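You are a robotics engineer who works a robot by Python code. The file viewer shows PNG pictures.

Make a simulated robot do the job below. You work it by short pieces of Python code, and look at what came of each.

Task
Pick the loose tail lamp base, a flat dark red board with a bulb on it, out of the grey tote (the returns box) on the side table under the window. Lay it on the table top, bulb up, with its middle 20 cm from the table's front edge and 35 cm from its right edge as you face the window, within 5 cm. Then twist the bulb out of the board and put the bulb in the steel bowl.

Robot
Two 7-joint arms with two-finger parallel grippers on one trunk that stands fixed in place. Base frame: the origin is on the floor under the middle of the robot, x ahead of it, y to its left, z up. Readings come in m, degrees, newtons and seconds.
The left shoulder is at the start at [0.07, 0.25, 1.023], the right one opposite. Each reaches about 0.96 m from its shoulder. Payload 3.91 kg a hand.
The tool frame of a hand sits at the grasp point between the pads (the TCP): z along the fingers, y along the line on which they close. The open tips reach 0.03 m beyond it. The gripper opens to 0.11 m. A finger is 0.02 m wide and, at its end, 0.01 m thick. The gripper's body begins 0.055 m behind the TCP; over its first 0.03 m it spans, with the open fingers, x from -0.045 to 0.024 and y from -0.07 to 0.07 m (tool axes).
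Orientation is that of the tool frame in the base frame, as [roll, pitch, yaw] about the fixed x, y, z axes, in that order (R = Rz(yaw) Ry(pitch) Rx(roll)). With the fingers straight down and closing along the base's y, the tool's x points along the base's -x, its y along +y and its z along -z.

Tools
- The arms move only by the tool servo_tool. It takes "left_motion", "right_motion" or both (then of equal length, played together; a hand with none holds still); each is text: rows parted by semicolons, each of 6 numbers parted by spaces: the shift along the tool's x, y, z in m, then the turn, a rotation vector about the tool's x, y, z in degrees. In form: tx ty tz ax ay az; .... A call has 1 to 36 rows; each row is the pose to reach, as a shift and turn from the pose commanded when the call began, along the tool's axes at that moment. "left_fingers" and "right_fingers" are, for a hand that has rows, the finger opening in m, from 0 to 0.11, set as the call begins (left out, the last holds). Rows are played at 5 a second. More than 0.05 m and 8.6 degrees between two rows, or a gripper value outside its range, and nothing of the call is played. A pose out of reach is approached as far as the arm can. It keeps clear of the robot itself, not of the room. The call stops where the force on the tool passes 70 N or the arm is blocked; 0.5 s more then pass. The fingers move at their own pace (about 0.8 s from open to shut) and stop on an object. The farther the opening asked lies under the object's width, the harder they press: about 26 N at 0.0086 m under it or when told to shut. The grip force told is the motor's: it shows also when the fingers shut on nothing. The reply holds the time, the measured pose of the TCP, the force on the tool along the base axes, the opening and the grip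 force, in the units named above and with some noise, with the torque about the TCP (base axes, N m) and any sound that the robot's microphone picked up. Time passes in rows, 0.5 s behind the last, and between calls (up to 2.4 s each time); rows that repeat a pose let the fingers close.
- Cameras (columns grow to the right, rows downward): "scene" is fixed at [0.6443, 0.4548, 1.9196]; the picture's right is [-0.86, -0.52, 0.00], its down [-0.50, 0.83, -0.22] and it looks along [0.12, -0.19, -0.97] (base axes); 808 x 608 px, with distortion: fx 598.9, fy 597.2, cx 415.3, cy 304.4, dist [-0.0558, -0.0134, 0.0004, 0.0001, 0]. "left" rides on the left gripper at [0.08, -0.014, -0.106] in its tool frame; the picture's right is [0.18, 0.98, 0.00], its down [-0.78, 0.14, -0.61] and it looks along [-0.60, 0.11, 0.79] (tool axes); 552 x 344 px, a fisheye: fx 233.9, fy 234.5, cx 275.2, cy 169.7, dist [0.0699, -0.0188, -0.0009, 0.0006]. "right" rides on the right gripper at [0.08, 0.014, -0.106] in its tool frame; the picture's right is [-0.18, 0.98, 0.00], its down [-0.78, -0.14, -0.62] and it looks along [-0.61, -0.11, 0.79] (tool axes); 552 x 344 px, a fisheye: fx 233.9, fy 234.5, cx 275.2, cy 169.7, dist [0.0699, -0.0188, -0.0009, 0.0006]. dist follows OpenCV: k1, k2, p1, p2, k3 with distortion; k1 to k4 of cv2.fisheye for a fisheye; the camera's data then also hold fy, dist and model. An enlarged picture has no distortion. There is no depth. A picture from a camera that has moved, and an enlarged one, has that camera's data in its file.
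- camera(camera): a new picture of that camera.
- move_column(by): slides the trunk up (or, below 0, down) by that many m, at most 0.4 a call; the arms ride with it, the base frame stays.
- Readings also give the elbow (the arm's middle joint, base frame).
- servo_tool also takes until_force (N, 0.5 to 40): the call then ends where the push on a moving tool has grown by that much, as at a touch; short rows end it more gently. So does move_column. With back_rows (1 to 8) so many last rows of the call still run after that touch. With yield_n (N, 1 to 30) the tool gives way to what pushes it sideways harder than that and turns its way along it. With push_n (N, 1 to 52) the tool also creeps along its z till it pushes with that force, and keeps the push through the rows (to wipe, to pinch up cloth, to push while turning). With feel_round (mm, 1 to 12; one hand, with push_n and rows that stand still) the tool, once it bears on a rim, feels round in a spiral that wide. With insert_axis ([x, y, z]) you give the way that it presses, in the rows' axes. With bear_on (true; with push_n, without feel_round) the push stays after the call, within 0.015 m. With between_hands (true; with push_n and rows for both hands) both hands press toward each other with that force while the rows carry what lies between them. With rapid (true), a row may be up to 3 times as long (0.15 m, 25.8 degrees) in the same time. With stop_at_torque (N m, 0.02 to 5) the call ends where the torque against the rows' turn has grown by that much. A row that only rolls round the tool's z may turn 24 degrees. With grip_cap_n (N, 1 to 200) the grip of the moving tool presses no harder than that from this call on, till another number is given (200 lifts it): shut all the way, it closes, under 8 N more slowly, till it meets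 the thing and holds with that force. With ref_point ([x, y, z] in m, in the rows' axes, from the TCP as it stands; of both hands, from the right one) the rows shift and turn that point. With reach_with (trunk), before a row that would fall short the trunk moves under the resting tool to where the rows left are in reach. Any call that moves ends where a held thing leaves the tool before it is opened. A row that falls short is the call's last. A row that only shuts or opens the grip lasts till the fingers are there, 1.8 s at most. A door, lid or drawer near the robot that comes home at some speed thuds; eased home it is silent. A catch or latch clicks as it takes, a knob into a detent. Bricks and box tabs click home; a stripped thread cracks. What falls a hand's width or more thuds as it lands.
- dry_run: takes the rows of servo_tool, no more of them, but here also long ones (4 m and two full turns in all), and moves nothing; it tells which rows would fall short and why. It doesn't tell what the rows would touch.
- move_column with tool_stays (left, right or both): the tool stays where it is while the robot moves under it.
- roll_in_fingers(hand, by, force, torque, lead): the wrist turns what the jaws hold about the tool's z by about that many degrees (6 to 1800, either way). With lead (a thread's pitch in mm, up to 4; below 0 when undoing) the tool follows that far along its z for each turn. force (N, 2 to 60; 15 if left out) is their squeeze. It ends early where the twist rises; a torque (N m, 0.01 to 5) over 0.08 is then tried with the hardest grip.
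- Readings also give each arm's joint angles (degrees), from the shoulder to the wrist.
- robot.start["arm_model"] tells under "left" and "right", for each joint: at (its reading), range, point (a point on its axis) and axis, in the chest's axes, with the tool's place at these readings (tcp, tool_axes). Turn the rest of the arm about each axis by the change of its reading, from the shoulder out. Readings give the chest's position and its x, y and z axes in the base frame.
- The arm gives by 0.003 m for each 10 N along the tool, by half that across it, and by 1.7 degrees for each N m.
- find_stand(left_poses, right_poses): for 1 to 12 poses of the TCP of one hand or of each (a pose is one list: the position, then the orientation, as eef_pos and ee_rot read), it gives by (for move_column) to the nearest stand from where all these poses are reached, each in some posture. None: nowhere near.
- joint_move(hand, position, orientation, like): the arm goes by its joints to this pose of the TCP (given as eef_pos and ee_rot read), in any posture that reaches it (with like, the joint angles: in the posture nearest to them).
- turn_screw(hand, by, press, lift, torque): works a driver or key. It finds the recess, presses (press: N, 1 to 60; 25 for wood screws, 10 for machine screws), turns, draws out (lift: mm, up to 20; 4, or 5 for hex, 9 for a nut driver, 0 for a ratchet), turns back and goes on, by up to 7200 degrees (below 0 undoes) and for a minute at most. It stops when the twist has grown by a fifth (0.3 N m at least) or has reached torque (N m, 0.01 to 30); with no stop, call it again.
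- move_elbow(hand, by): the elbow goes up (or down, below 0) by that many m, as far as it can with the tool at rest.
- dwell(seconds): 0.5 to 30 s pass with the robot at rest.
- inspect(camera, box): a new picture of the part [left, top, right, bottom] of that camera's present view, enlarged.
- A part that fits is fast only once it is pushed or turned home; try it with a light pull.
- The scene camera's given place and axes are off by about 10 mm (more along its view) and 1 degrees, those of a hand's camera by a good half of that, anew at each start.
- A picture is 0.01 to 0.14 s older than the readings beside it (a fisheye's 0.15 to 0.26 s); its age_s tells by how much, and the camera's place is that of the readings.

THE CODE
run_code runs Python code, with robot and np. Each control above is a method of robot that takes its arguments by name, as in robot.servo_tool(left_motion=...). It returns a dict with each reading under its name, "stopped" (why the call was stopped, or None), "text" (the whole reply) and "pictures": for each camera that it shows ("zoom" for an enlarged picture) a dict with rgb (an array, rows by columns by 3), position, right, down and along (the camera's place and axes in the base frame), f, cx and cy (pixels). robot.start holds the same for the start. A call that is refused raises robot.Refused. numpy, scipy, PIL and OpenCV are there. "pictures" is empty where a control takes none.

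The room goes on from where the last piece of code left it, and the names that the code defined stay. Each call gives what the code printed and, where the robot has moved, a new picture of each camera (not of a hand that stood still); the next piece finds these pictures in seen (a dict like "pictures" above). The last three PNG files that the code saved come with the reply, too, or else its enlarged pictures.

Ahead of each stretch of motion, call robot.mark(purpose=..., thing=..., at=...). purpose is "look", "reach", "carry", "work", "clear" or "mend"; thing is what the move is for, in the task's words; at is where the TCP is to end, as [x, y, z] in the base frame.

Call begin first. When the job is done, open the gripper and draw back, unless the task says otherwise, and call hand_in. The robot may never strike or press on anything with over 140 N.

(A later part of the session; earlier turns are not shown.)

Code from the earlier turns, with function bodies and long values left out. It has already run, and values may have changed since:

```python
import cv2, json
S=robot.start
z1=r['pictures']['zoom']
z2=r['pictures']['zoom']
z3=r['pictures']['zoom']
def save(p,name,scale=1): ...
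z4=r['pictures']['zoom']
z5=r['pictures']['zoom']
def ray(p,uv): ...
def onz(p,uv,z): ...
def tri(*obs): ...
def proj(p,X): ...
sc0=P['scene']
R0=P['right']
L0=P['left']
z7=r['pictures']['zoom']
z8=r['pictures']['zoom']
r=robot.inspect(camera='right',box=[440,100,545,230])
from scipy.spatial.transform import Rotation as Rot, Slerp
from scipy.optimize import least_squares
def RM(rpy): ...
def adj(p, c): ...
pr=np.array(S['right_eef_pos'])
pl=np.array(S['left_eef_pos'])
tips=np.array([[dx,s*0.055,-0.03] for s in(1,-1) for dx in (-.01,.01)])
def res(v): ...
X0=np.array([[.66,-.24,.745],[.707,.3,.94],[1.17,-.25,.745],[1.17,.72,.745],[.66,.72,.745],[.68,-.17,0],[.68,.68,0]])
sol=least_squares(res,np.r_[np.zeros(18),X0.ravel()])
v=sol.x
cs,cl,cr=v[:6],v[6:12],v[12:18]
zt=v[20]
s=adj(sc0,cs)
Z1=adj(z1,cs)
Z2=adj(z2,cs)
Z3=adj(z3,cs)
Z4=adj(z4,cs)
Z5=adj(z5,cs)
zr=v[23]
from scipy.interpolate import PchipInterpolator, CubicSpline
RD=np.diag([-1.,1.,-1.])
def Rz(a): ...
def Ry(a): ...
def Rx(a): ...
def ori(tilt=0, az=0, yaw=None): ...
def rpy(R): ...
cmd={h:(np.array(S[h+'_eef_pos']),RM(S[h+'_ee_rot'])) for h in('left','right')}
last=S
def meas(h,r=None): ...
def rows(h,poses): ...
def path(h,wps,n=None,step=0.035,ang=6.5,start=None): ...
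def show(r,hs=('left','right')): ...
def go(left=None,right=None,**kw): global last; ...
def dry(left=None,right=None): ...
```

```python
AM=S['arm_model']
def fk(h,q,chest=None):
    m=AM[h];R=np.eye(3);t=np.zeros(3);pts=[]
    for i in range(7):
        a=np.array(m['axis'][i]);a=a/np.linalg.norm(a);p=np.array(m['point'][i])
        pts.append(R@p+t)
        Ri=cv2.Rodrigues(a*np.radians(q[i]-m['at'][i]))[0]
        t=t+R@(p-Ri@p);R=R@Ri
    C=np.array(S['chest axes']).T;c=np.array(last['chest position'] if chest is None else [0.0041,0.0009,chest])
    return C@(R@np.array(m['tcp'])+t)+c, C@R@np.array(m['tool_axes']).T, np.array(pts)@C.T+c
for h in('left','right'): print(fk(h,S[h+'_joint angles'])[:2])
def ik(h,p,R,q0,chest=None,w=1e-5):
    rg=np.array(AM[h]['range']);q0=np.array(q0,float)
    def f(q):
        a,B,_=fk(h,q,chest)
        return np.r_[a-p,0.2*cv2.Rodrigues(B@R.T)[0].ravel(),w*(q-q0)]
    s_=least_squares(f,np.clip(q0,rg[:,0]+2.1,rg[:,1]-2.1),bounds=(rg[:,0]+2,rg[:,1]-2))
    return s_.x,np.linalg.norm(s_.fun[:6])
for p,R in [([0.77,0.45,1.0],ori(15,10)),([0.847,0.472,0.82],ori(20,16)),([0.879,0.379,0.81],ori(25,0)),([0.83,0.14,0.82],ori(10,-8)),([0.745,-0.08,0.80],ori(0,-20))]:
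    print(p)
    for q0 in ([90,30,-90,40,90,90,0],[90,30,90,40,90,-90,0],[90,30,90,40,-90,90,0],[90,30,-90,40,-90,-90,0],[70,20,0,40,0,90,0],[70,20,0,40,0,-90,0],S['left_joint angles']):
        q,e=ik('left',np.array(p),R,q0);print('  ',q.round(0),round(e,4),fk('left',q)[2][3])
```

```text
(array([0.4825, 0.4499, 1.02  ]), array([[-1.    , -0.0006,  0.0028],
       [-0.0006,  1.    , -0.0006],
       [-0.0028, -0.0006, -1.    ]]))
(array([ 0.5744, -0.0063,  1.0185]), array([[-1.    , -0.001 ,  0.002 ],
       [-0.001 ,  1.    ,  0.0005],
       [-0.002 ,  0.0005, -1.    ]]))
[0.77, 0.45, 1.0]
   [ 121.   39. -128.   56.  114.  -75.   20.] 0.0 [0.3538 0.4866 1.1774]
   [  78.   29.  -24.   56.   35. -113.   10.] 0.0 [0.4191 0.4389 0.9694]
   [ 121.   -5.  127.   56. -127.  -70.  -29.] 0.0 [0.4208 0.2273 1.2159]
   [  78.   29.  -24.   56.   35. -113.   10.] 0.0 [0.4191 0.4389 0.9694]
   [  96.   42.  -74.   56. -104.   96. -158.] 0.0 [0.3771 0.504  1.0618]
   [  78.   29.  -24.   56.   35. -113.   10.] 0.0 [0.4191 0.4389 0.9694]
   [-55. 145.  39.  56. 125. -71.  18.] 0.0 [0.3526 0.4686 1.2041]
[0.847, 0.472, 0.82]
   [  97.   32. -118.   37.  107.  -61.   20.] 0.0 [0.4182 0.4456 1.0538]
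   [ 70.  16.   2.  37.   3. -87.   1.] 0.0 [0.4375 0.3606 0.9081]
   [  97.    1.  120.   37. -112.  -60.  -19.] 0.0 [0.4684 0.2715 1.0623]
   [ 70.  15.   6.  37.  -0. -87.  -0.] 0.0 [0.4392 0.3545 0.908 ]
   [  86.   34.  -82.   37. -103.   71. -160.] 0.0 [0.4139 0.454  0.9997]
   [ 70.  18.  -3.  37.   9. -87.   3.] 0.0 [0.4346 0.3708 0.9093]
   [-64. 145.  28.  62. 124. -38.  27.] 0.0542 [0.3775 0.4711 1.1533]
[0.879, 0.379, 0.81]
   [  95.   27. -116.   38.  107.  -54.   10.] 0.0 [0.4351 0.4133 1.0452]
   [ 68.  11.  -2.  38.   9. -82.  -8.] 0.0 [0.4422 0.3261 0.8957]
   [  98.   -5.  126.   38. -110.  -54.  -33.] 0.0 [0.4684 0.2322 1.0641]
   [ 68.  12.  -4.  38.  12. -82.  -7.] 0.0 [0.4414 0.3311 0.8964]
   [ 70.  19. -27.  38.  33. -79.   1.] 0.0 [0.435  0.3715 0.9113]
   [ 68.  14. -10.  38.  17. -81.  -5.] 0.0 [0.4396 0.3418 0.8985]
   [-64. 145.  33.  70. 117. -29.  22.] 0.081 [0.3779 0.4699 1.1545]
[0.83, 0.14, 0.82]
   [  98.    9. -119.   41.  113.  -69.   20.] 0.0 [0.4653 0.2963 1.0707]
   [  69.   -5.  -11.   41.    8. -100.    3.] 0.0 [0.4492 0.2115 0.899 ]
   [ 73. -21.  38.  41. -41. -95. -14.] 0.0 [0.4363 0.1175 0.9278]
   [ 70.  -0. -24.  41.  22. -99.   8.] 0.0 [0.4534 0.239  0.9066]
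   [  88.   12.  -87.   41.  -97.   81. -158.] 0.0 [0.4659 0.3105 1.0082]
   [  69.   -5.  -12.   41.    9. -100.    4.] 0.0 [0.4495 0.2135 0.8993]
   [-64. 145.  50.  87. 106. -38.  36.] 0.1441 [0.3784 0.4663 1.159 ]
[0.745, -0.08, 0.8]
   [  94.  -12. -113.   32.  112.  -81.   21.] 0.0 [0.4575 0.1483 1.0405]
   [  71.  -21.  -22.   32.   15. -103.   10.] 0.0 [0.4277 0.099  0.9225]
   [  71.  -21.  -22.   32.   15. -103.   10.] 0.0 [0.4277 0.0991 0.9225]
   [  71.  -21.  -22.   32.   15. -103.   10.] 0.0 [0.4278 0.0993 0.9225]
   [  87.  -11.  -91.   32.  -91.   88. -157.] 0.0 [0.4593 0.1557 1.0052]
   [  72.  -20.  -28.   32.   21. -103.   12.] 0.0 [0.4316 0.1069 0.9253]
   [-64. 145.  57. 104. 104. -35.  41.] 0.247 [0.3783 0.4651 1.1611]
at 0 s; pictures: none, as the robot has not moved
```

```python
p1=np.array([0.77,0.46,1.02]);R1=ori(15,12)
q0=np.array(S['left_joint angles'])
for g in ([121,39,-128,56,114,-75,20],[110,45,-105,56,95,-85,20],[100,45,-80,56,80,-95,20]):
    q1,e=ik('left',p1,R1,g);print(q1.round(0),e)
    for t in np.linspace(0,1,9):
        a,B,pts=fk('left',q0+t*(q1-q0));print('  ',a,B[:,2],pts[3])
print('wall foot',onz(s,(345,548),0),onz(s,(440,607),0),onz(s,(352,535),0))
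```

```text
[ 121.   38. -127.   54.  113.  -78.   21.] 5.215308523617568e-08
   [0.4825 0.4499 1.02  ] [ 0.0028 -0.0006 -1.    ] [0.1409 0.5949 1.213 ]
   [0.4688 0.5459 0.9976] [ 0.0884 -0.1583 -0.9834] [0.0861 0.627  1.1557]
   [0.4682 0.5978 0.9404] [ 0.1537 -0.3193 -0.9351] [0.0703 0.6453 1.0837]
   [0.4965 0.6005 0.8731] [ 0.1747 -0.4553 -0.8731] [0.0953 0.6491 1.0177]
   [0.5502 0.5636 0.8228] [ 0.147  -0.5371 -0.8306] [0.1527 0.6386 0.9768]
   [0.615  0.5091 0.8062] [ 0.0963 -0.5379 -0.8375] [0.2263 0.615  0.9738]
   [0.6785 0.4627 0.829 ] [ 0.072  -0.4384 -0.8959] [0.2961 0.58   1.012 ]
   [0.7338 0.4444 0.8967] [ 0.1214 -0.2349 -0.9644] [0.3432 0.5359 1.0854]
   [0.77 0.46 1.02] [ 0.2532  0.0538 -0.966 ] [0.3537 0.4848 1.1804]
[ 111.   42. -102.   54.   95.  -87.   23.] 1.816049824839134e-08
   [0.4825 0.4499 1.02  ] [ 0.0028 -0.0006 -1.    ] [0.1409 0.5949 1.213 ]
   [0.4724 0.5469 1.0101] [ 0.1028 -0.1102 -0.9886] [0.0889 0.6256 1.1592]
   [0.4702 0.6088 0.9666] [ 0.1738 -0.2269 -0.9583] [0.0711 0.644  1.0916]
   [0.4925 0.6283 0.9087] [ 0.2055 -0.3339 -0.9199] [0.0897 0.6494 1.0271]
   [0.5411 0.6095 0.8608] [ 0.1968 -0.4076 -0.8917] [0.1391 0.6418 0.982 ]
   [0.6054 0.5661 0.8413] [ 0.1639 -0.4207 -0.8923] [0.207  0.6218 0.9683]
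   [0.6719 0.5165 0.859 ] [ 0.1406 -0.3509 -0.9258] [0.2774 0.5907 0.991 ]
   [0.73   0.4779 0.9174] [ 0.165 -0.189 -0.968] [0.3337 0.5501 1.0479]
   [0.77 0.46 1.02] [ 0.2532  0.0538 -0.966 ] [0.3625 0.5018 1.1299]
[101.  42. -80.  54.  80. -95.  23.] 2.45041486426876e-08
   [0.4825 0.4499 1.02  ] [ 0.0028 -0.0006 -1.    ] [0.1409 0.5949 1.213 ]
   [0.4755 0.5473 1.0187] [ 0.1148 -0.0767 -0.9905] [0.0917 0.6252 1.1598]
   [0.4726 0.6151 0.985 ] [ 0.1905 -0.1606 -0.9685] [0.0737 0.6436 1.0936]
   [0.4909 0.6454 0.9343] [ 0.2278 -0.244  -0.9427] [0.0893 0.6494 1.029 ]
   [0.5347 0.6386 0.8884] [ 0.2289 -0.308  -0.9235] [0.1344 0.6424 0.9804]
   [0.5971 0.6034 0.8663] [ 0.2059 -0.3277 -0.9221] [0.1993 0.6231 0.9589]
   [0.6651 0.5532 0.879 ] [ 0.1836 -0.2796 -0.9424] [0.2704 0.5924 0.9706]
   [0.7261 0.502  0.93  ] [ 0.1928 -0.1509 -0.9696] [0.3331 0.5516 1.0151]
   [0.77 0.46 1.02] [ 0.2532  0.0538 -0.966 ] [0.3744 0.5024 1.0861]
wall foot [0.6357 0.8819 0.    ] [0.3013 0.8746 0.    ] [0.6383 0.8384 0.    ]
at 0 s; pictures: none, as the robot has not moved
```

```python
p1=np.array([0.76,0.46,1.05]);R1=ori(14,12)
q1,e=ik('left',p1,R1,[108,45,-95,56,90,-90,20]);print(q1,e)
robot.mark(purpose='reach',thing='tail lamp base',at=p1.tolist())
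try:
    r=robot.joint_move(hand='left',position=p1.tolist(),orientation=rpy(R1).tolist(),like=q1.round(1).tolist());last=r;show(r)
    cmd['left']=meas('left')
except robot.Refused as e: print('refused',e)
```

```text
[109.1621  41.8395 -92.3086  52.8583  89.5972 -94.0607  22.4851] 7.098978784437121e-08
t 6.1 stopped None chest [0.0044, 0.0012, 1.0217]
left [0.7601, 0.4607, 1.0492] [-179.9, 13.8, -168.1] F [-0.2, -0.1, 0.6] M [-0.03, -0.02, 0.02] w 0.1098 0.0 q [107.2, 42.4, -87.0, 54.1, 86.2, -96.3, 23.0] el [0.3625, 0.504, 1.1143]
right [0.5779, -0.0055, 1.0159] [-179.9, -0.1, 180.0] F [0.9, -0.2, 0.5] M [0.02, -0.01, 0.03] w 0.11 0.1 q [106.6, 16.5, -84.9, 86.4, -74.6, 100.6, -108.0] el [0.4416, -0.3438, 1.1362]
at 6 s; pictures: scene, left
```

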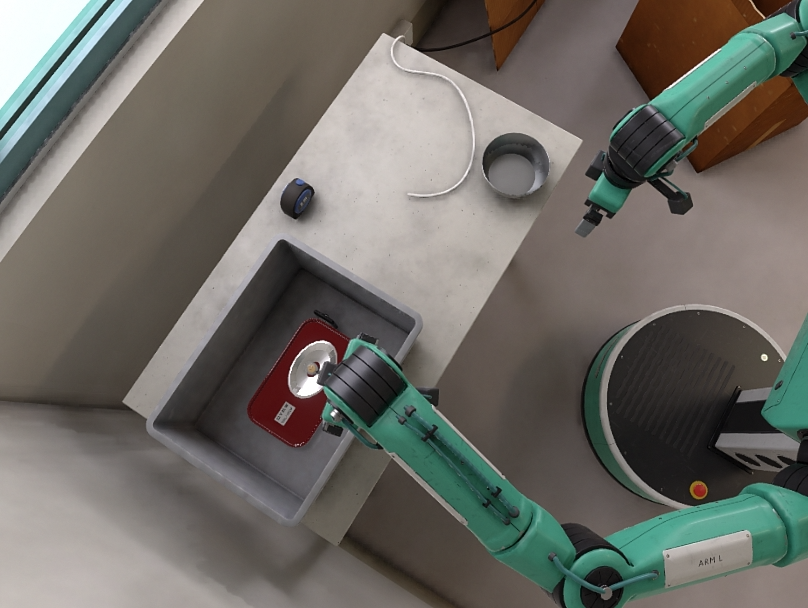

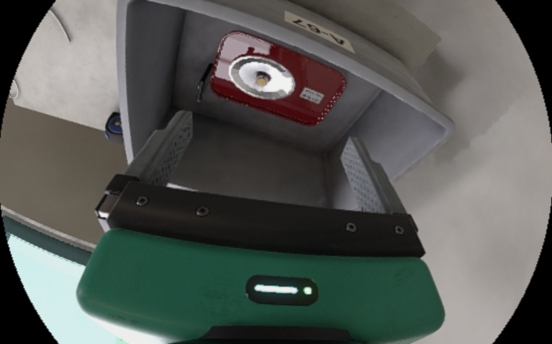

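```python
print(r['text'])
L1=seen['left'];sc1=seen['scene']
r=robot.inspect(camera='left',box=[185,20,355,135]); l1z=r['pictures']['zoom']
r=robot.inspect(camera='left',box=[185,45,305,115]); l1y=r['pictures']['zoom']
r=robot.inspect(camera='scene',box=[120,220,460,560]); z2b=r['pictures']['zoom']
save(l1z,'a.png',2);save(l1y,'b.png',2);save(z2b,'c.png')
```

```text
time: 6.1
left_eef_pos: [0.7601, 0.4607, 1.0492]
left_ee_rot: [-179.9, 13.8, -168.1]
left_force: [-0.2, -0.1, 0.6]
left_moment: [-0.03, -0.02, 0.02]
left_grip_width: 0.1098
left_gripper_force: 0.0
left_joint angles: [107.2, 42.4, -87.0, 54.1, 86.2, -96.3, 23.0]
left_elbow: [0.3625, 0.504, 1.1143]
right_eef_pos: [0.5779, -0.0055, 1.0159]
right_ee_rot: [-179.9, -0.1, 180.0]
right_force: [0.9, -0.2, 0.5]
right_moment: [0.02, -0.01, 0.03]
right_grip_width: 0.11
right_gripper_force: 0.1
right_joint angles: [106.6, 16.5, -84.9, 86.4, -74.6, 100.6, -108.0]
right_elbow: [0.4416, -0.3438, 1.1362]
trunk travel left (down, up): [-0.458, 0.482]
chest position: [0.0044, 0.0012, 1.0217]
chest axes: [[1.0, 0.0, -0.0045], [0.0, 1.0, -0.0013], [0.0045, 0.0013, 1.0]]
at 6 s; pictures: a.png, b.png, c.png
```

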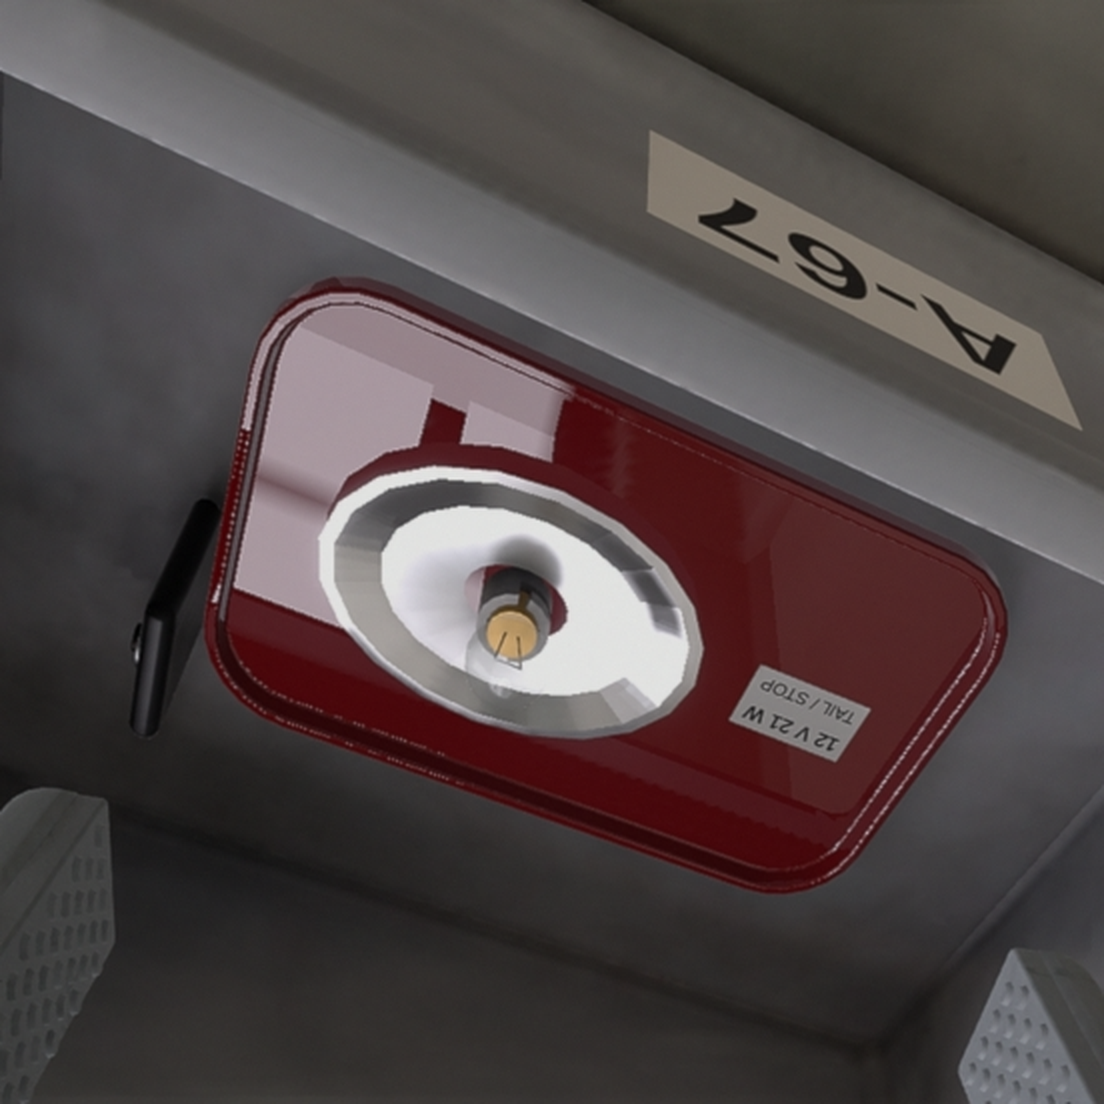

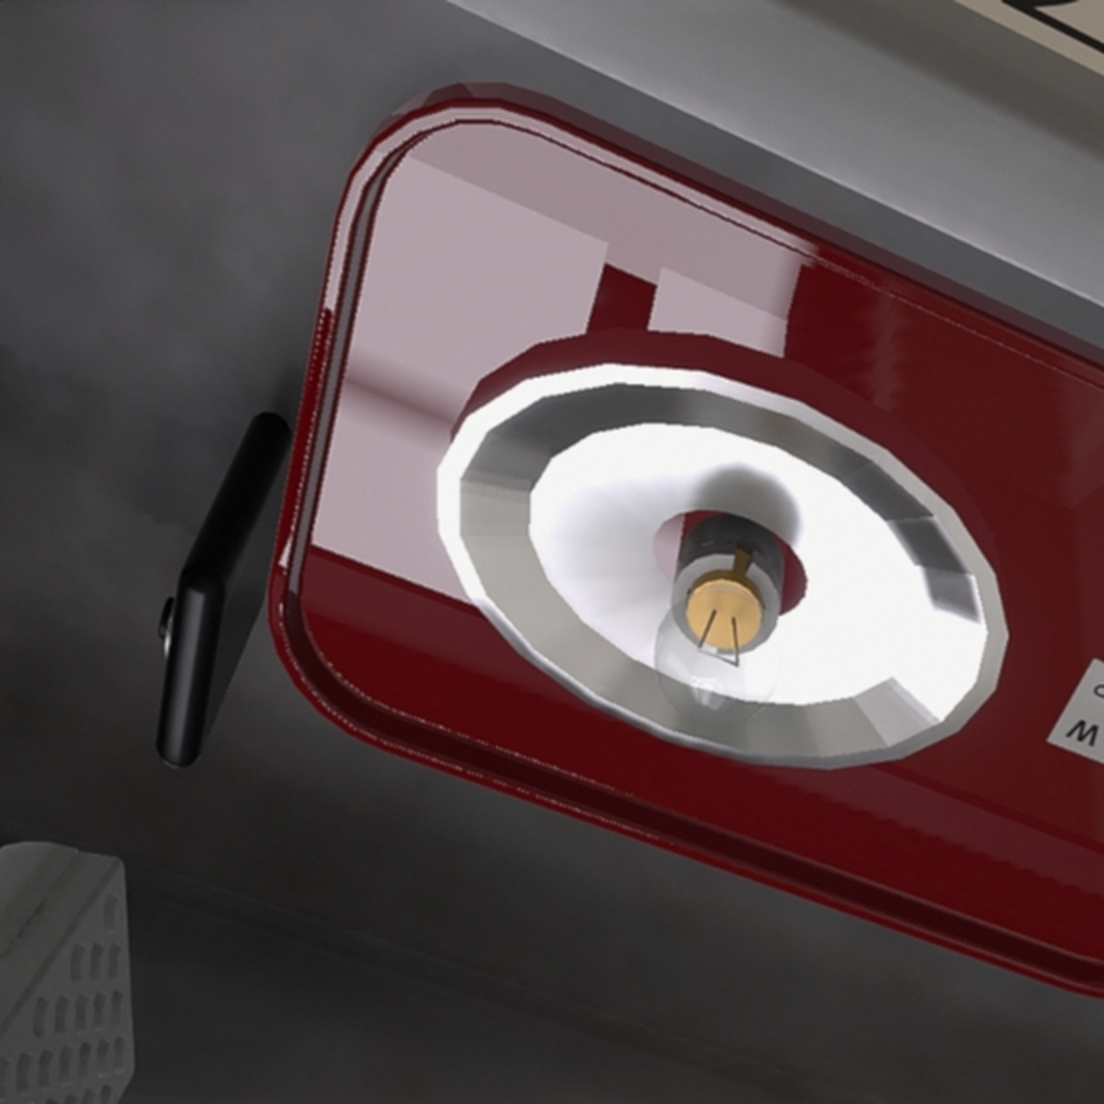

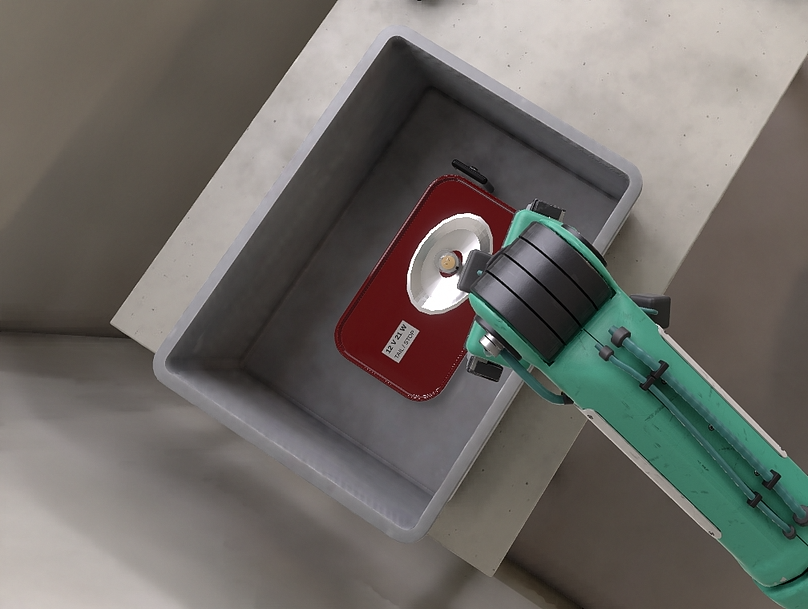

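```python
r=robot.inspect(camera='left',box=[245,60,281,96]); l1b=r['pictures']['zoom']
r=robot.inspect(camera='left',box=[190,60,226,106]); l1t=r['pictures']['zoom']
r=robot.inspect(camera='scene',box=[265,305,365,405]); z4b=r['pictures']['zoom']
save(l1b,'a.png',2);save(l1t,'b.png',2);save(z4b,'c.png',2)
```

```text
at 6 s; pictures: a.png, b.png, c.png
```

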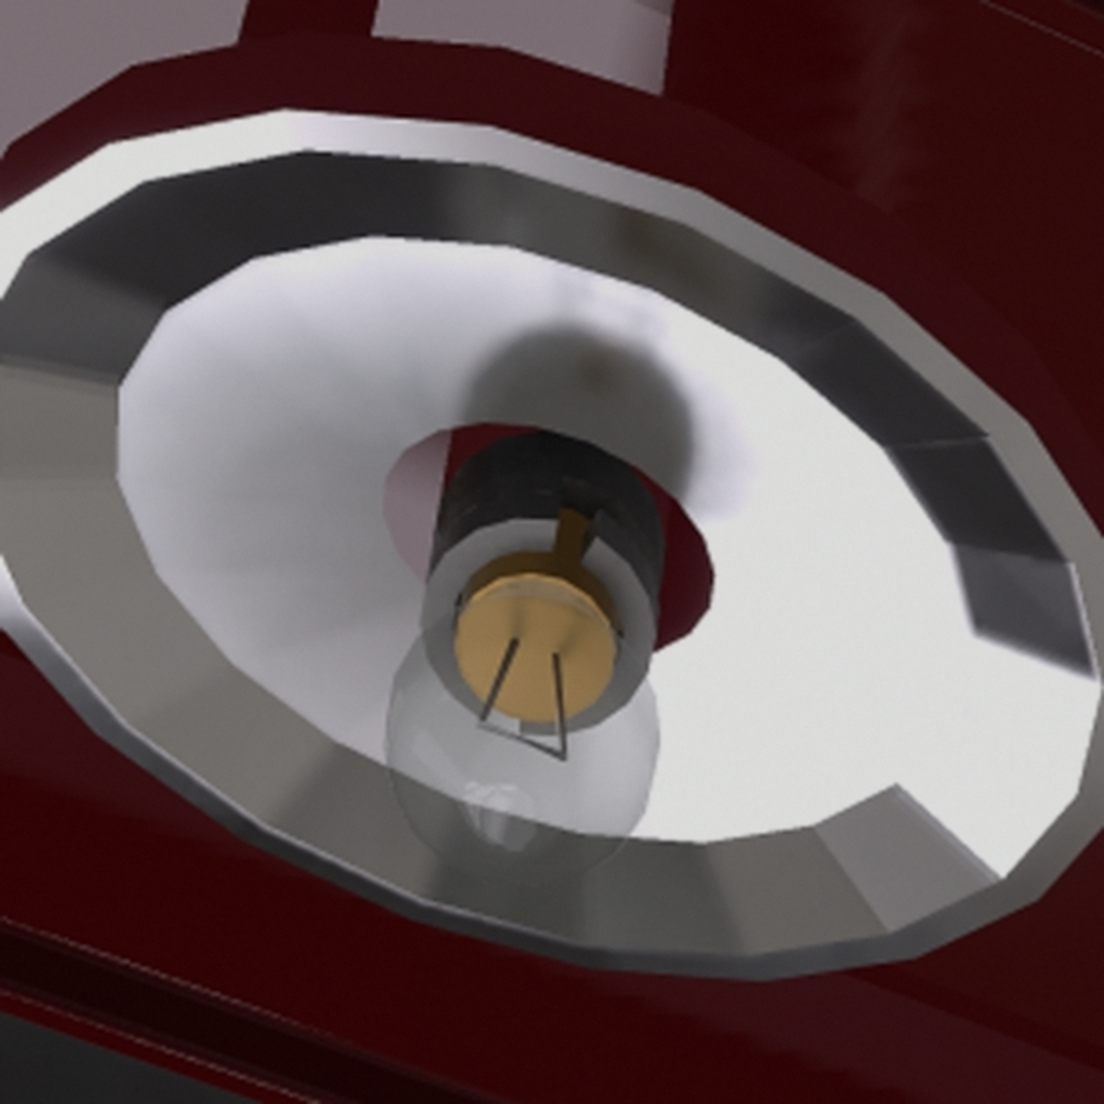

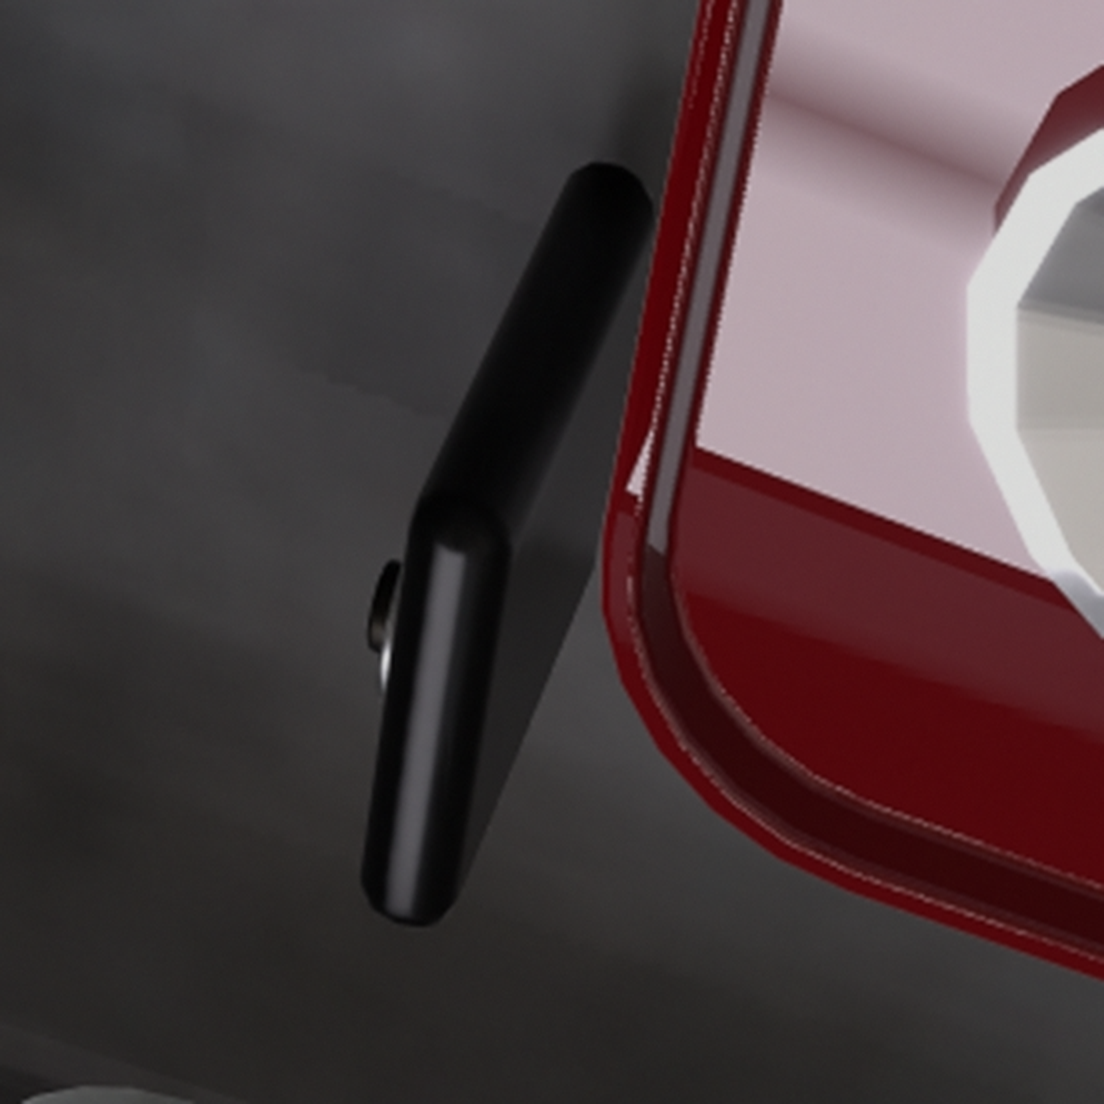

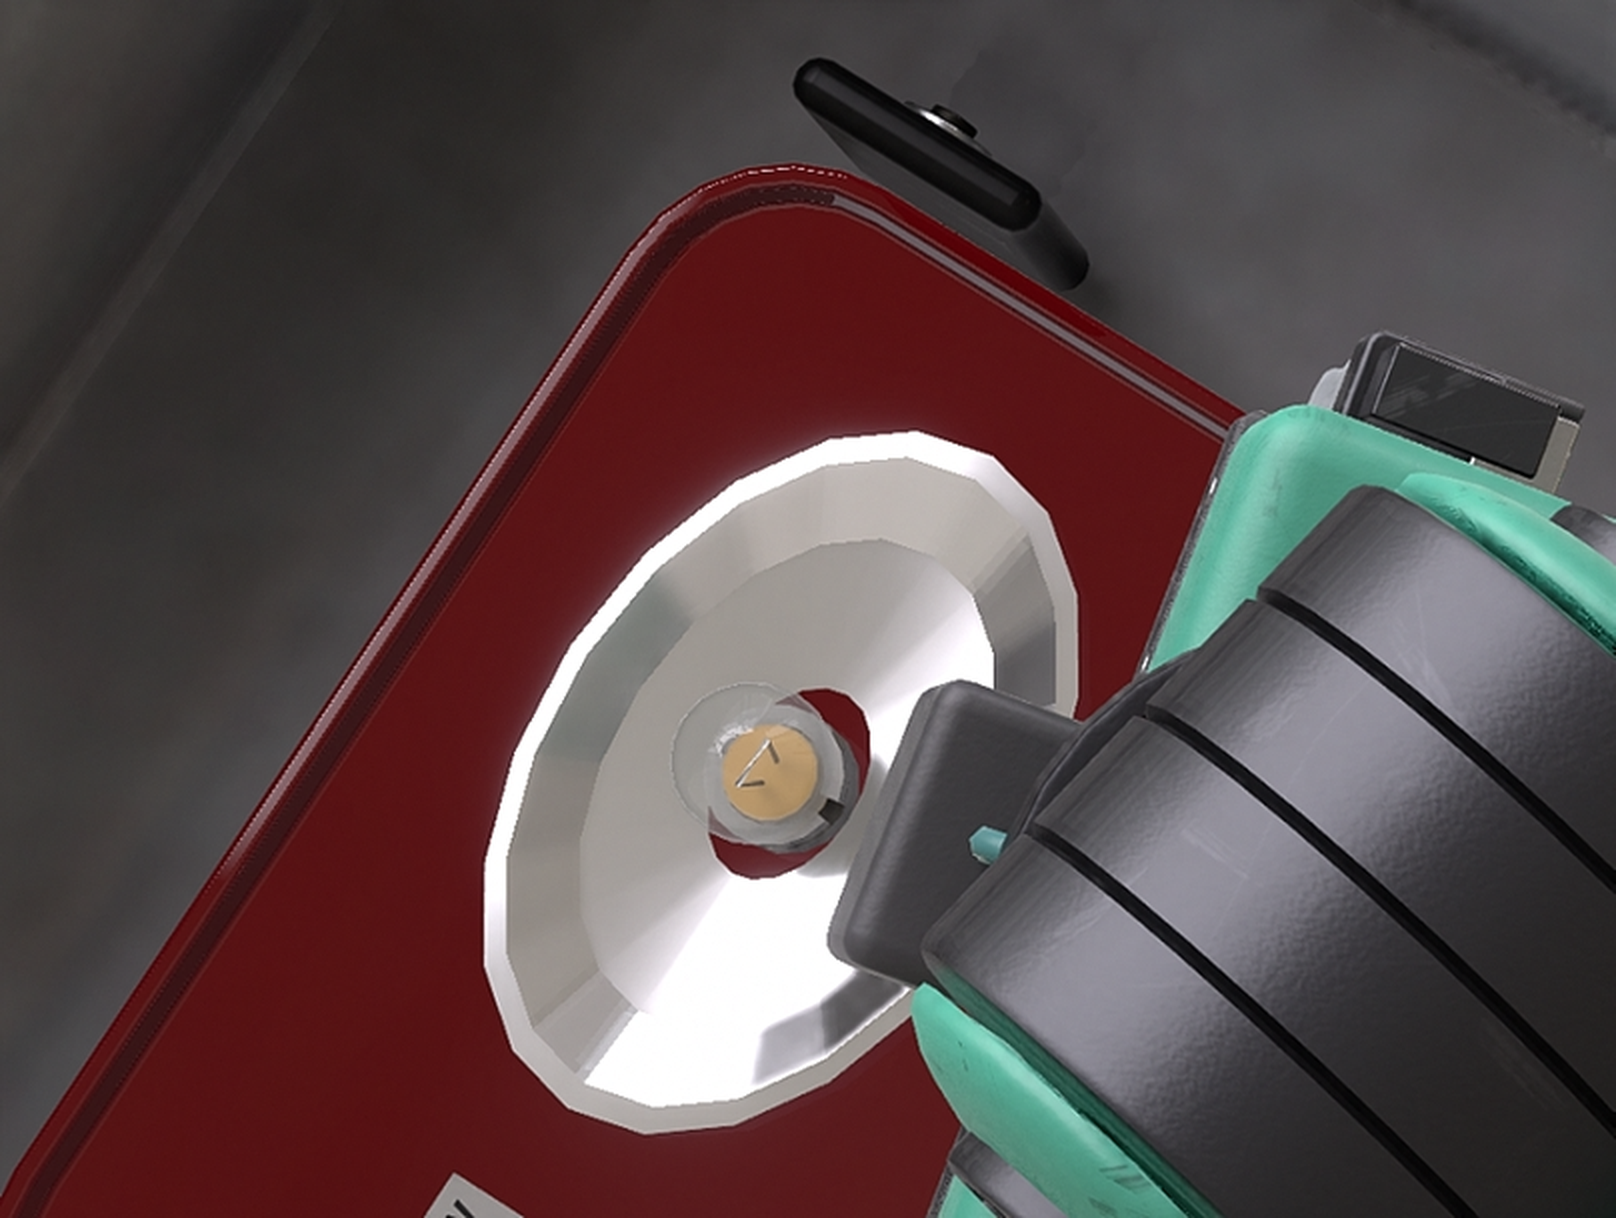

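```python
def h2(uv,k=2): return (np.array(uv,float)+.5)/k-.5
A=adj(z4b,cs);B=adj(l1b,cl);T=adj(l1t,cl);Lz=adj(l1z,cl);Z2b=adj(z2b,cs)
print({k:v for k,v in l1b.items() if k!='rgb'})
print('glass',tri((A,h2((752,762))),(B,h2((524,743)))))
print('cap top',tri((A,h2((770,772))),(B,h2((536,648)))))
print('socket top',tri((A,h2((777,776))),(B,h2((540,627)))))
print('slot top',tri((A,h2((828,811))),(B,h2((570,540)))))
print('hole',tri((A,h2((790,783))),(B,h2((549,540)))))
print('rim centre',tri((A,h2((782,783))),(Lz,h2((511,602)))))
print('label corner',tri((A,h2((455,1174))),(Lz,h2((729,720)))))
print('tab top near',tri((A,h2((1012,200))),(T,h2((457,540)))))
print('tab top far',tri((A,h2((818,82))),(T,h2((405,900)))))
print('tab foot near',tri((A,h2((1065,265))),(T,h2((608,195)))))
print('rim outer',[onz(Z2b,uv,zr) for uv in [(394,22),(649,176),(413,549),(147,368)]])
o,d=ray(B,h2((524,743)))
print('glass dia',273/2/l1b['f'],160/2/z4b['f'])
```

```text
{'position': array([0.6609, 0.4255, 1.1306]), 'right': array([-0.3719,  0.9271, -0.0453]), 'down': array([0.5635, 0.2642, 0.7827]), 'along': array([ 0.7376,  0.2656, -0.6207]), 'f': 2059.2, 'cx': 390.6, 'cy': 1122.8, 'age_s': 0.233}
glass (array([0.8682, 0.4707, 0.8007]), [0.000878731374846471, 0.000878731374846457])
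cap top (array([0.8681, 0.4706, 0.7853]), [0.0009838757237517098, 0.0009838757237517518])
socket top (array([0.8672, 0.4705, 0.7831]), [0.001010446702665291, 0.0010104467026654787])
slot top (array([0.8573, 0.4705, 0.7841]), [0.0014024001377966142, 0.0014024001377967623])
hole (array([0.8682, 0.4704, 0.7664]), [0.0011131352061259005, 0.0011131352061258999])
rim centre (array([0.8699, 0.4701, 0.7645]), [0.0020807881420077403, 0.0020807881420077737])
label corner (array([0.8796, 0.5488, 0.7651]), [0.001684023240729541, 0.0016840232407294526])
tab top near (array([0.8771, 0.3784, 0.8246]), [0.0004701054690701886, 0.0004701054690702082])
tab top far (array([0.9118, 0.379 , 0.8278]), [0.0004994469844092642, 0.0004994469844092912])
tab foot near (array([0.876 , 0.3782, 0.769 ]), [0.0008276963413936402, 0.0008276963413936541])
rim outer [array([1.0181, 0.3004, 0.927 ]), array([0.7212, 0.2992, 0.927 ]), array([0.7228, 0.7005, 0.927 ]), array([1.0223, 0.6993, 0.927 ])]
glass dia 0.0662878787878788 0.022100668545223492
at 6 s; pictures: none, as the robot has not moved
```

```python
import itertools
Z7=adj(z7,cs);Z8=adj(z8,cs)
Rr=adj(R0,cr);Ac=np.stack([R0['right'],R0['down'],R0['along']],1)
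obs=np.array([(603,331),(624,407),(698,416),(752,367),(732,291),(659,283)],float)
cube=np.array(list(itertools.product((-1,1),repeat=3)),float)
def f(v):
    c=R0['position']+Ac@v[3:6]
    uv=proj(Z7,c+(cube*v[:3])@Ac.T)
    D=obs[:,None]-uv[None];i=np.argmin((D**2).sum(2),1)
    return np.r_[D[np.arange(6),i].ravel(),v[3:5]/.002,(v[5]+v[2]+.002)/.003]
so=least_squares(f,[.014,.014,.014,0,0,-.016]);print(so.x,so.cost)
camT=(R0['position']+Ac@so.x[3:6]+(cube*so.x[:3])@Ac.T-pr)@RD
print('camera box corners in tool',camT)
print('tip',proj(Z7,pr+[0,.064,-.029]))
for nm,uv in dict(g1=(303,86),g2=(128,402),r1=(284,84),r2=(116,382),c1=(340,60),c2=(113,438),b1=(170,154),b2=(123,240)).items():
    print(nm,[(onz(Z8,uv,pl[2]+h)-pl)@RD for h in (.06,.12)])
# rail ends from the two hand cameras (mirror places in the tool frame)
def intool(p,pos):
    q=dict(p);q['position']=RD.T@(p['position']-pos)
    for k in('right','down','along'): q[k]=RD.T@p[k]
    return q
TL=intool(adj(L0,cl),pl);TR=intool(adj(R0,cr),pr)
print(tri((TL,h2((1025,537),2.5)),(TR,h2((1088,446),2.5))),tri((TL,h2((322,455),2.5)),(TR,h2((308,540),2.5))))
print(tri((TL,h2((1062,632),2.5)),(TR,h2((1163,548),2.5))),tri((TL,h2((266,550),2.5)),(TR,h2((257,650),2.5))))
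print(tri((TL,h2((1110,790),2.5)),(TR,h2((1252,760),2.5))),tri((TL,h2((192,745),2.5)),(TR,h2((197,820),2.5))))
save(L1,'l.png',2.5)
r=robot.inspect(camera='scene',box=[305,310,485,490]); z9=r['pictures']['zoom'];save(z9,'c.png',1.5)
```

```text
[ 0.0108  0.0116  0.0109 -0.0058  0.0038 -0.0157] 268.03759359765934
camera box corners in tool [[ 0.1058  0.0038 -0.1227]
 [ 0.0925  0.0014 -0.1055]
 [ 0.0877  0.0006 -0.137 ]
 [ 0.0745 -0.0018 -0.1198]
 [ 0.1019  0.0252 -0.1227]
 [ 0.0887  0.0228 -0.1055]
 [ 0.0839  0.0219 -0.137 ]
 [ 0.0706  0.0195 -0.1198]]
tip [[120.0338 528.4463]]
g1 [array([-0.0172, -0.0572, -0.06  ]), array([-0.027 , -0.0524, -0.12  ])]
g2 [array([-0.016 ,  0.0572, -0.06  ]), array([-0.0259,  0.0538, -0.12  ])]
r1 [array([-0.0227, -0.0545, -0.06  ]), array([-0.0322, -0.0499, -0.12  ])]
r2 [array([-0.0223,  0.054 , -0.06  ]), array([-0.0318,  0.0508, -0.12  ])]
c1 [array([-0.011 , -0.0708, -0.06  ]), array([-0.0213, -0.065 , -0.12  ])]
c2 [array([-0.0145,  0.069 , -0.06  ]), array([-0.0245,  0.0648, -0.12  ])]
b1 [array([-0.0431, -0.0159, -0.06  ]), array([-0.0511, -0.014 , -0.12  ])]
b2 [array([-0.0424,  0.0153, -0.06  ]), array([-0.0505,  0.0149, -0.12  ])]
(array([ 0.0158,  0.0623, -0.046 ]), [0.0005136979820944084, 0.0005136979820944055]) (array([ 0.0256, -0.0513, -0.0563]), [0.0005240829187202196, 0.0005240829187202194])
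(array([ 0.008 ,  0.0697, -0.0614]), [0.0004232394408984908, 0.0004232394408984877]) (array([ 0.0262, -0.0501, -0.0744]), [0.00044101150463188353, 0.0004410115046318732])
(array([ 0.0155,  0.0593, -0.0941]), [0.001337047882341307, 0.001337047882341317]) (array([ 0.0264, -0.0475, -0.0974]), [3.2995818442071863e-06, 3.299581844241005e-06])
at 6 s; pictures: l.png, c.png
```

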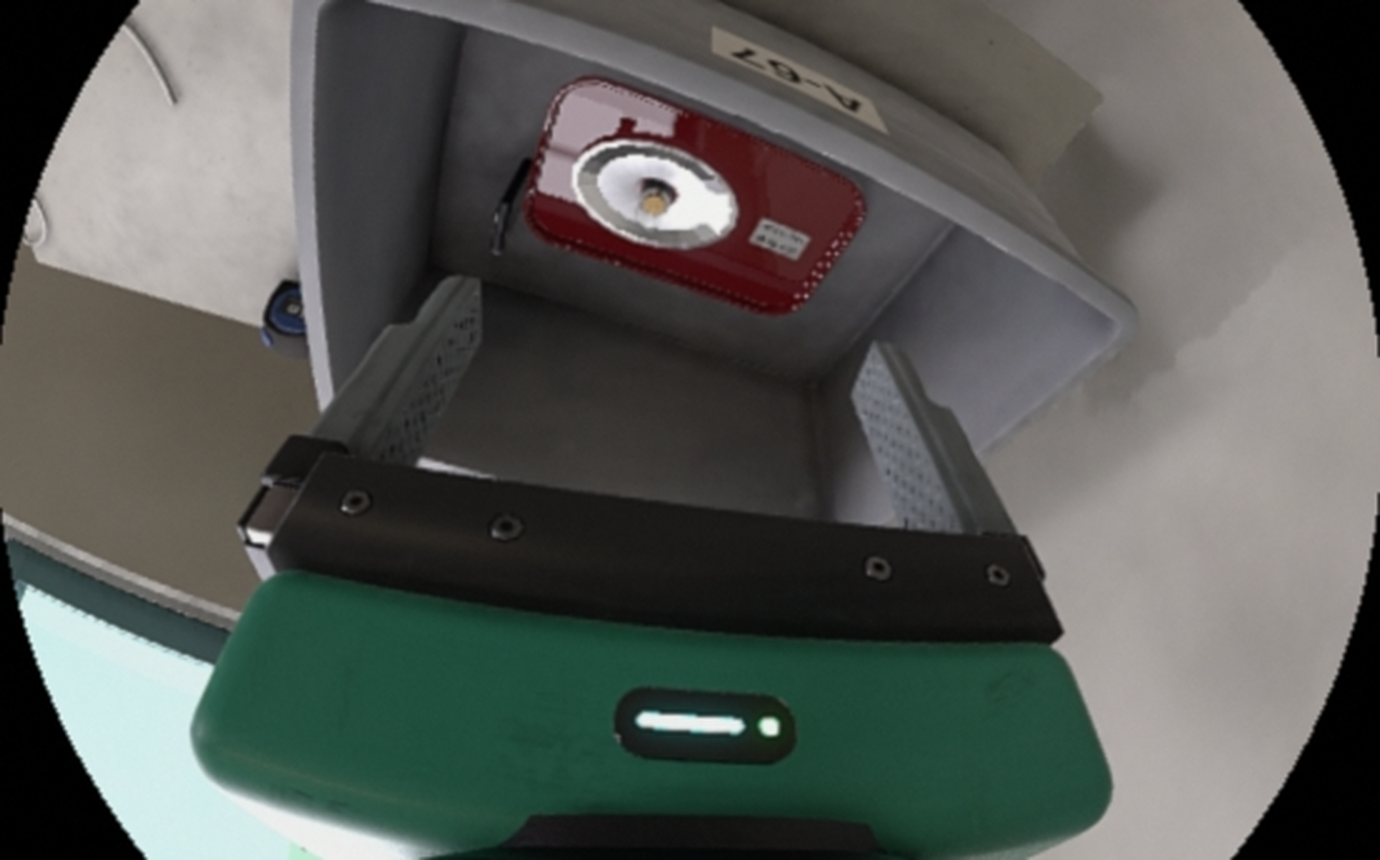

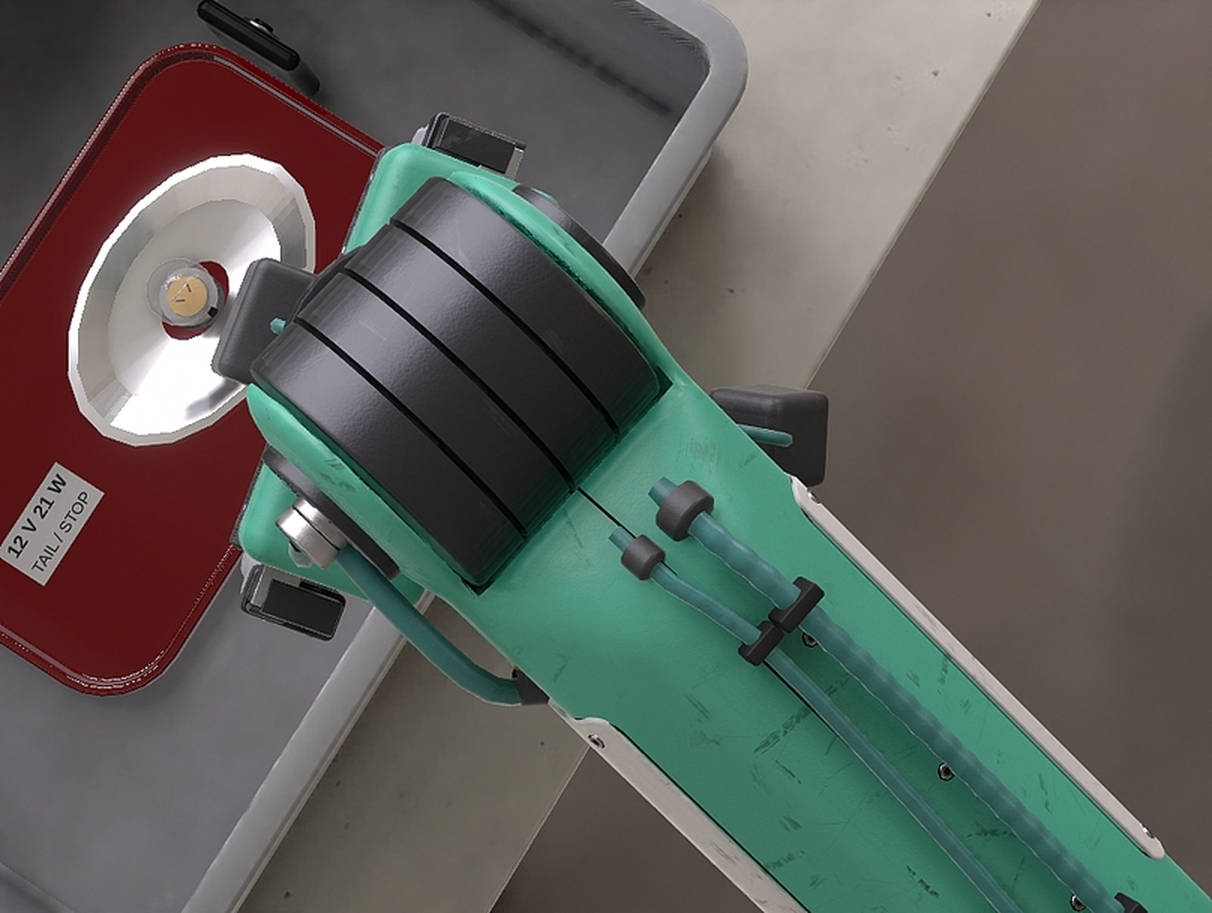

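```python
PT={ # name: (guess, [(camera id, picture, uv, sigma px)])
'FR':([.657,-.23,.758],[(0,z3,(742,297.5),1.5),(2,R0,(163.6,132),1),(1,L0,(9.5,120.5),1)]),
'BR':([1.155,-.228,.758],[(0,z3,(299.5,57),1.5),(1,L0,h2((168,591),2.5),1.5),(1,L1,h2((35,262),2.5),1)]),
'BL':([1.15,.72,.758],[(0,z2,(110,323),1.5)]),
'FL':([.65,.72,.758],[(0,z2,(492,577),1.5),(1,L1,h2((1104,98),2.5),1)]),
'legR':([.68,-.17,0],[(2,R0,h2((610,143),2.5),2),(1,L0,h2((363,135),2.5),2)]),
'legL':([.68,.68,0],[(2,R0,h2((1042,100),2.5),2),(1,L0,h2((787,186),2.5),2)]),
'cable':([.905,.07,.76],[(0,z3,(354,421),1.5),(1,L1,h2((174,104),2.5),1)]),
'rimFL':([.732,.69,.927],[(0,z2b,(410,533),3),(1,L1,h2((1118,322),2.5),1.5)]),
'glass':([.868,.47,.80],[(0,z4b,h2((752,762)),2),(1,l1b,h2((524,743)),2)]),
'cap':([.868,.47,.785],[(0,z4b,h2((770,772)),1),(1,l1b,h2((536,648)),1)]),
'sock':([.868,.47,.785],[(0,z4b,h2((777,776)),2),(1,l1b,h2((540,627)),2)]),
'label':([.88,.549,.765],[(0,z4b,h2((455,1174)),1),(1,l1z,h2((729,720)),1)]),
'tabN':([.877,.378,.825],[(0,z4b,h2((1012,200)),3),(1,l1t,h2((459,538)),4)]),
'tabF':([.912,.378,.825],[(0,z4b,h2((820,84)),3),(1,l1t,h2((410,880)),4)]),
'tabB':([.877,.378,.77],[(0,z4b,h2((1065,265)),3),(1,l1t,h2((608,205)),4)]),
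}
def bundle():
    global cs,cl,cr,X
    names=list(PT)
    def res(v):
        c=v[:18].reshape(3,6);X=dict(zip(names,v[18:].reshape(-1,3)))
        o=[c[0,:3]/np.array([.007,.007,.012]),c[0,3:]/0.012,c[1,:3]/.004,c[1,3:]/.007,c[2,:3]/.004,c[2,3:]/.007]
        o.append((proj(adj(R0,c[2]),pr+tips)-h2([[901,272],[898,335],[481,341],[502,395]],2.5)).ravel()/2)
        o.append((proj(adj(L0,c[1]),pl+tips)-h2([[878,343],[853,398],[480,278],[481,342]],2.5)).ravel()/2)
        o.append((proj(adj(z7,c[0]),pr+[0,.064,-.029])[0]-[122,528])/6)
        o.append((proj(adj(z8,c[0]),pl+[0.008,0,.03])[0]-[211,241])/12)
        for n in names:
            for i,p,uv,sg in PT[n][1]: o.append((proj(adj(p,c[i]),X[n])[0]-uv)/sg)
        o.append([(X[n][2]-X['FR'][2])/.0005 for n in('BR','BL','FL')])
        o.append([(X['cable'][2]-X['FR'][2]-.003)/.001,X['legR'][2]/.002,X['legL'][2]/.002])
        o.append((X['FR']+X['BL']-X['BR']-X['FL'])[:2]/.001)
        o.append((X['glass']-X['cap'])[:2]/.0005)
        return np.concatenate(o)
    so=least_squares(res,np.r_[cs,cl,cr,np.ravel([PT[n][0] for n in names])],x_scale=.005)
    cs,cl,cr=so.x[:18].reshape(3,6);X=dict(zip(names,so.x[18:].reshape(-1,3)))
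    sd=np.sqrt(np.diag(np.linalg.inv(so.jac.T@so.jac)))[18:].reshape(-1,3)
    print(cs,cl,cr,so.cost)
    for n,e in zip(names,sd): print(n,X[n],e)
bundle()
Z2b=adj(z2b,cs)
print('inner rim',[onz(Z2b,uv,X['rimFL'][2]) for uv in [(400,36),(520,108),(625,172),(605,230),(480,425)]])
for t in (18,20,22,25):
    print('tab tilt',t); dry(left=[([0.89,0.39,0.97],ori(t,0)),([0.894,0.379,0.81],ori(t,0))])
    q,e=ik('left',np.array([0.894,0.379,0.81]),ori(t,0),last['left_joint angles']);print(q,e)
```

```text
[-0.0001  0.0095  0.0015 -0.0176 -0.0059 -0.0088] [ 0.0022  0.004  -0.0029 -0.0059  0.0037  0.0013] [-0.0017  0.0048  0.0066  0.006   0.0012  0.0001] 14.577320245817718
FR [ 0.6573 -0.2333  0.7531] [0.0024 0.0038 0.0042]
BR [ 1.1578 -0.2325  0.7532] [0.0049 0.0043 0.0043]
BL [1.1559 0.7229 0.7532] [0.0047 0.0034 0.0043]
FL [0.6551 0.7219 0.7531] [0.0023 0.0033 0.0042]
legR [ 0.6791 -0.169  -0.0001] [0.0082 0.0083 0.002 ]
legL [ 0.6797  0.6808 -0.0001] [0.0086 0.0087 0.002 ]
cable [0.9063 0.0687 0.7562] [0.003  0.0025 0.0043]
rimFL [0.7359 0.6912 0.9254] [0.0026 0.0039 0.0045]
glass [0.8708 0.4718 0.796 ] [0.0027 0.0013 0.004 ]
cap [0.8708 0.4718 0.7801] [0.0027 0.0013 0.0041]
sock [0.87   0.4717 0.7778] [0.0028 0.0014 0.0045]
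label [0.8817 0.5505 0.762 ] [0.0029 0.0018 0.0045]
tabN [0.8801 0.3785 0.819 ] [0.0029 0.0012 0.0043]
tabF [0.9152 0.3789 0.82  ] [0.0031 0.0012 0.0041]
tabB [0.879  0.3786 0.7642] [0.0031 0.0013 0.0053]
inner rim [array([1.0068, 0.3086, 0.9254]), array([0.8652, 0.308 , 0.9254]), array([0.7442, 0.3082, 0.9254]), array([0.7309, 0.3662, 0.9254]), array([0.7333, 0.5795, 0.9254])]
tab tilt 18
left hand would fall short: row 1, 2 (row 1: the arm is stretched; short by 0.021 m and 2.0 degrees; no clear posture reaches the last pose from here; it does with the tool turned by [20.0, -21.0, 7.0] degrees about the base axes; with reach_with the robot looks for a place from which the rows are in reach)
[ 87.3752  12.4642 -85.7718   6.0088  88.1708 -69.244   -6.8664] 0.003722877823748984
tab tilt 20
left hand would fall short: row 1 (row 1: the arm is stretched; short by 0.009 m and 1.0 degrees; another posture of the arm reaches the last pose; with reach_with the robot looks for a place from which the rows are in reach)
[ 87.0109  15.5028 -85.563   12.1841  87.0715 -67.98    -3.608 ] 2.4921490476852666e-05
tab tilt 22
every row is in reach
[ 86.5783  20.0682 -86.2116  21.5367  85.8019 -65.9724   1.5703] 7.858552979481646e-06
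tab tilt 25
every row is in reach
[ 86.5084  23.9117 -88.2915  29.2724  85.6311 -62.4753   6.0442] 3.029958325658892e-06
at 6 s; pictures: scene
```

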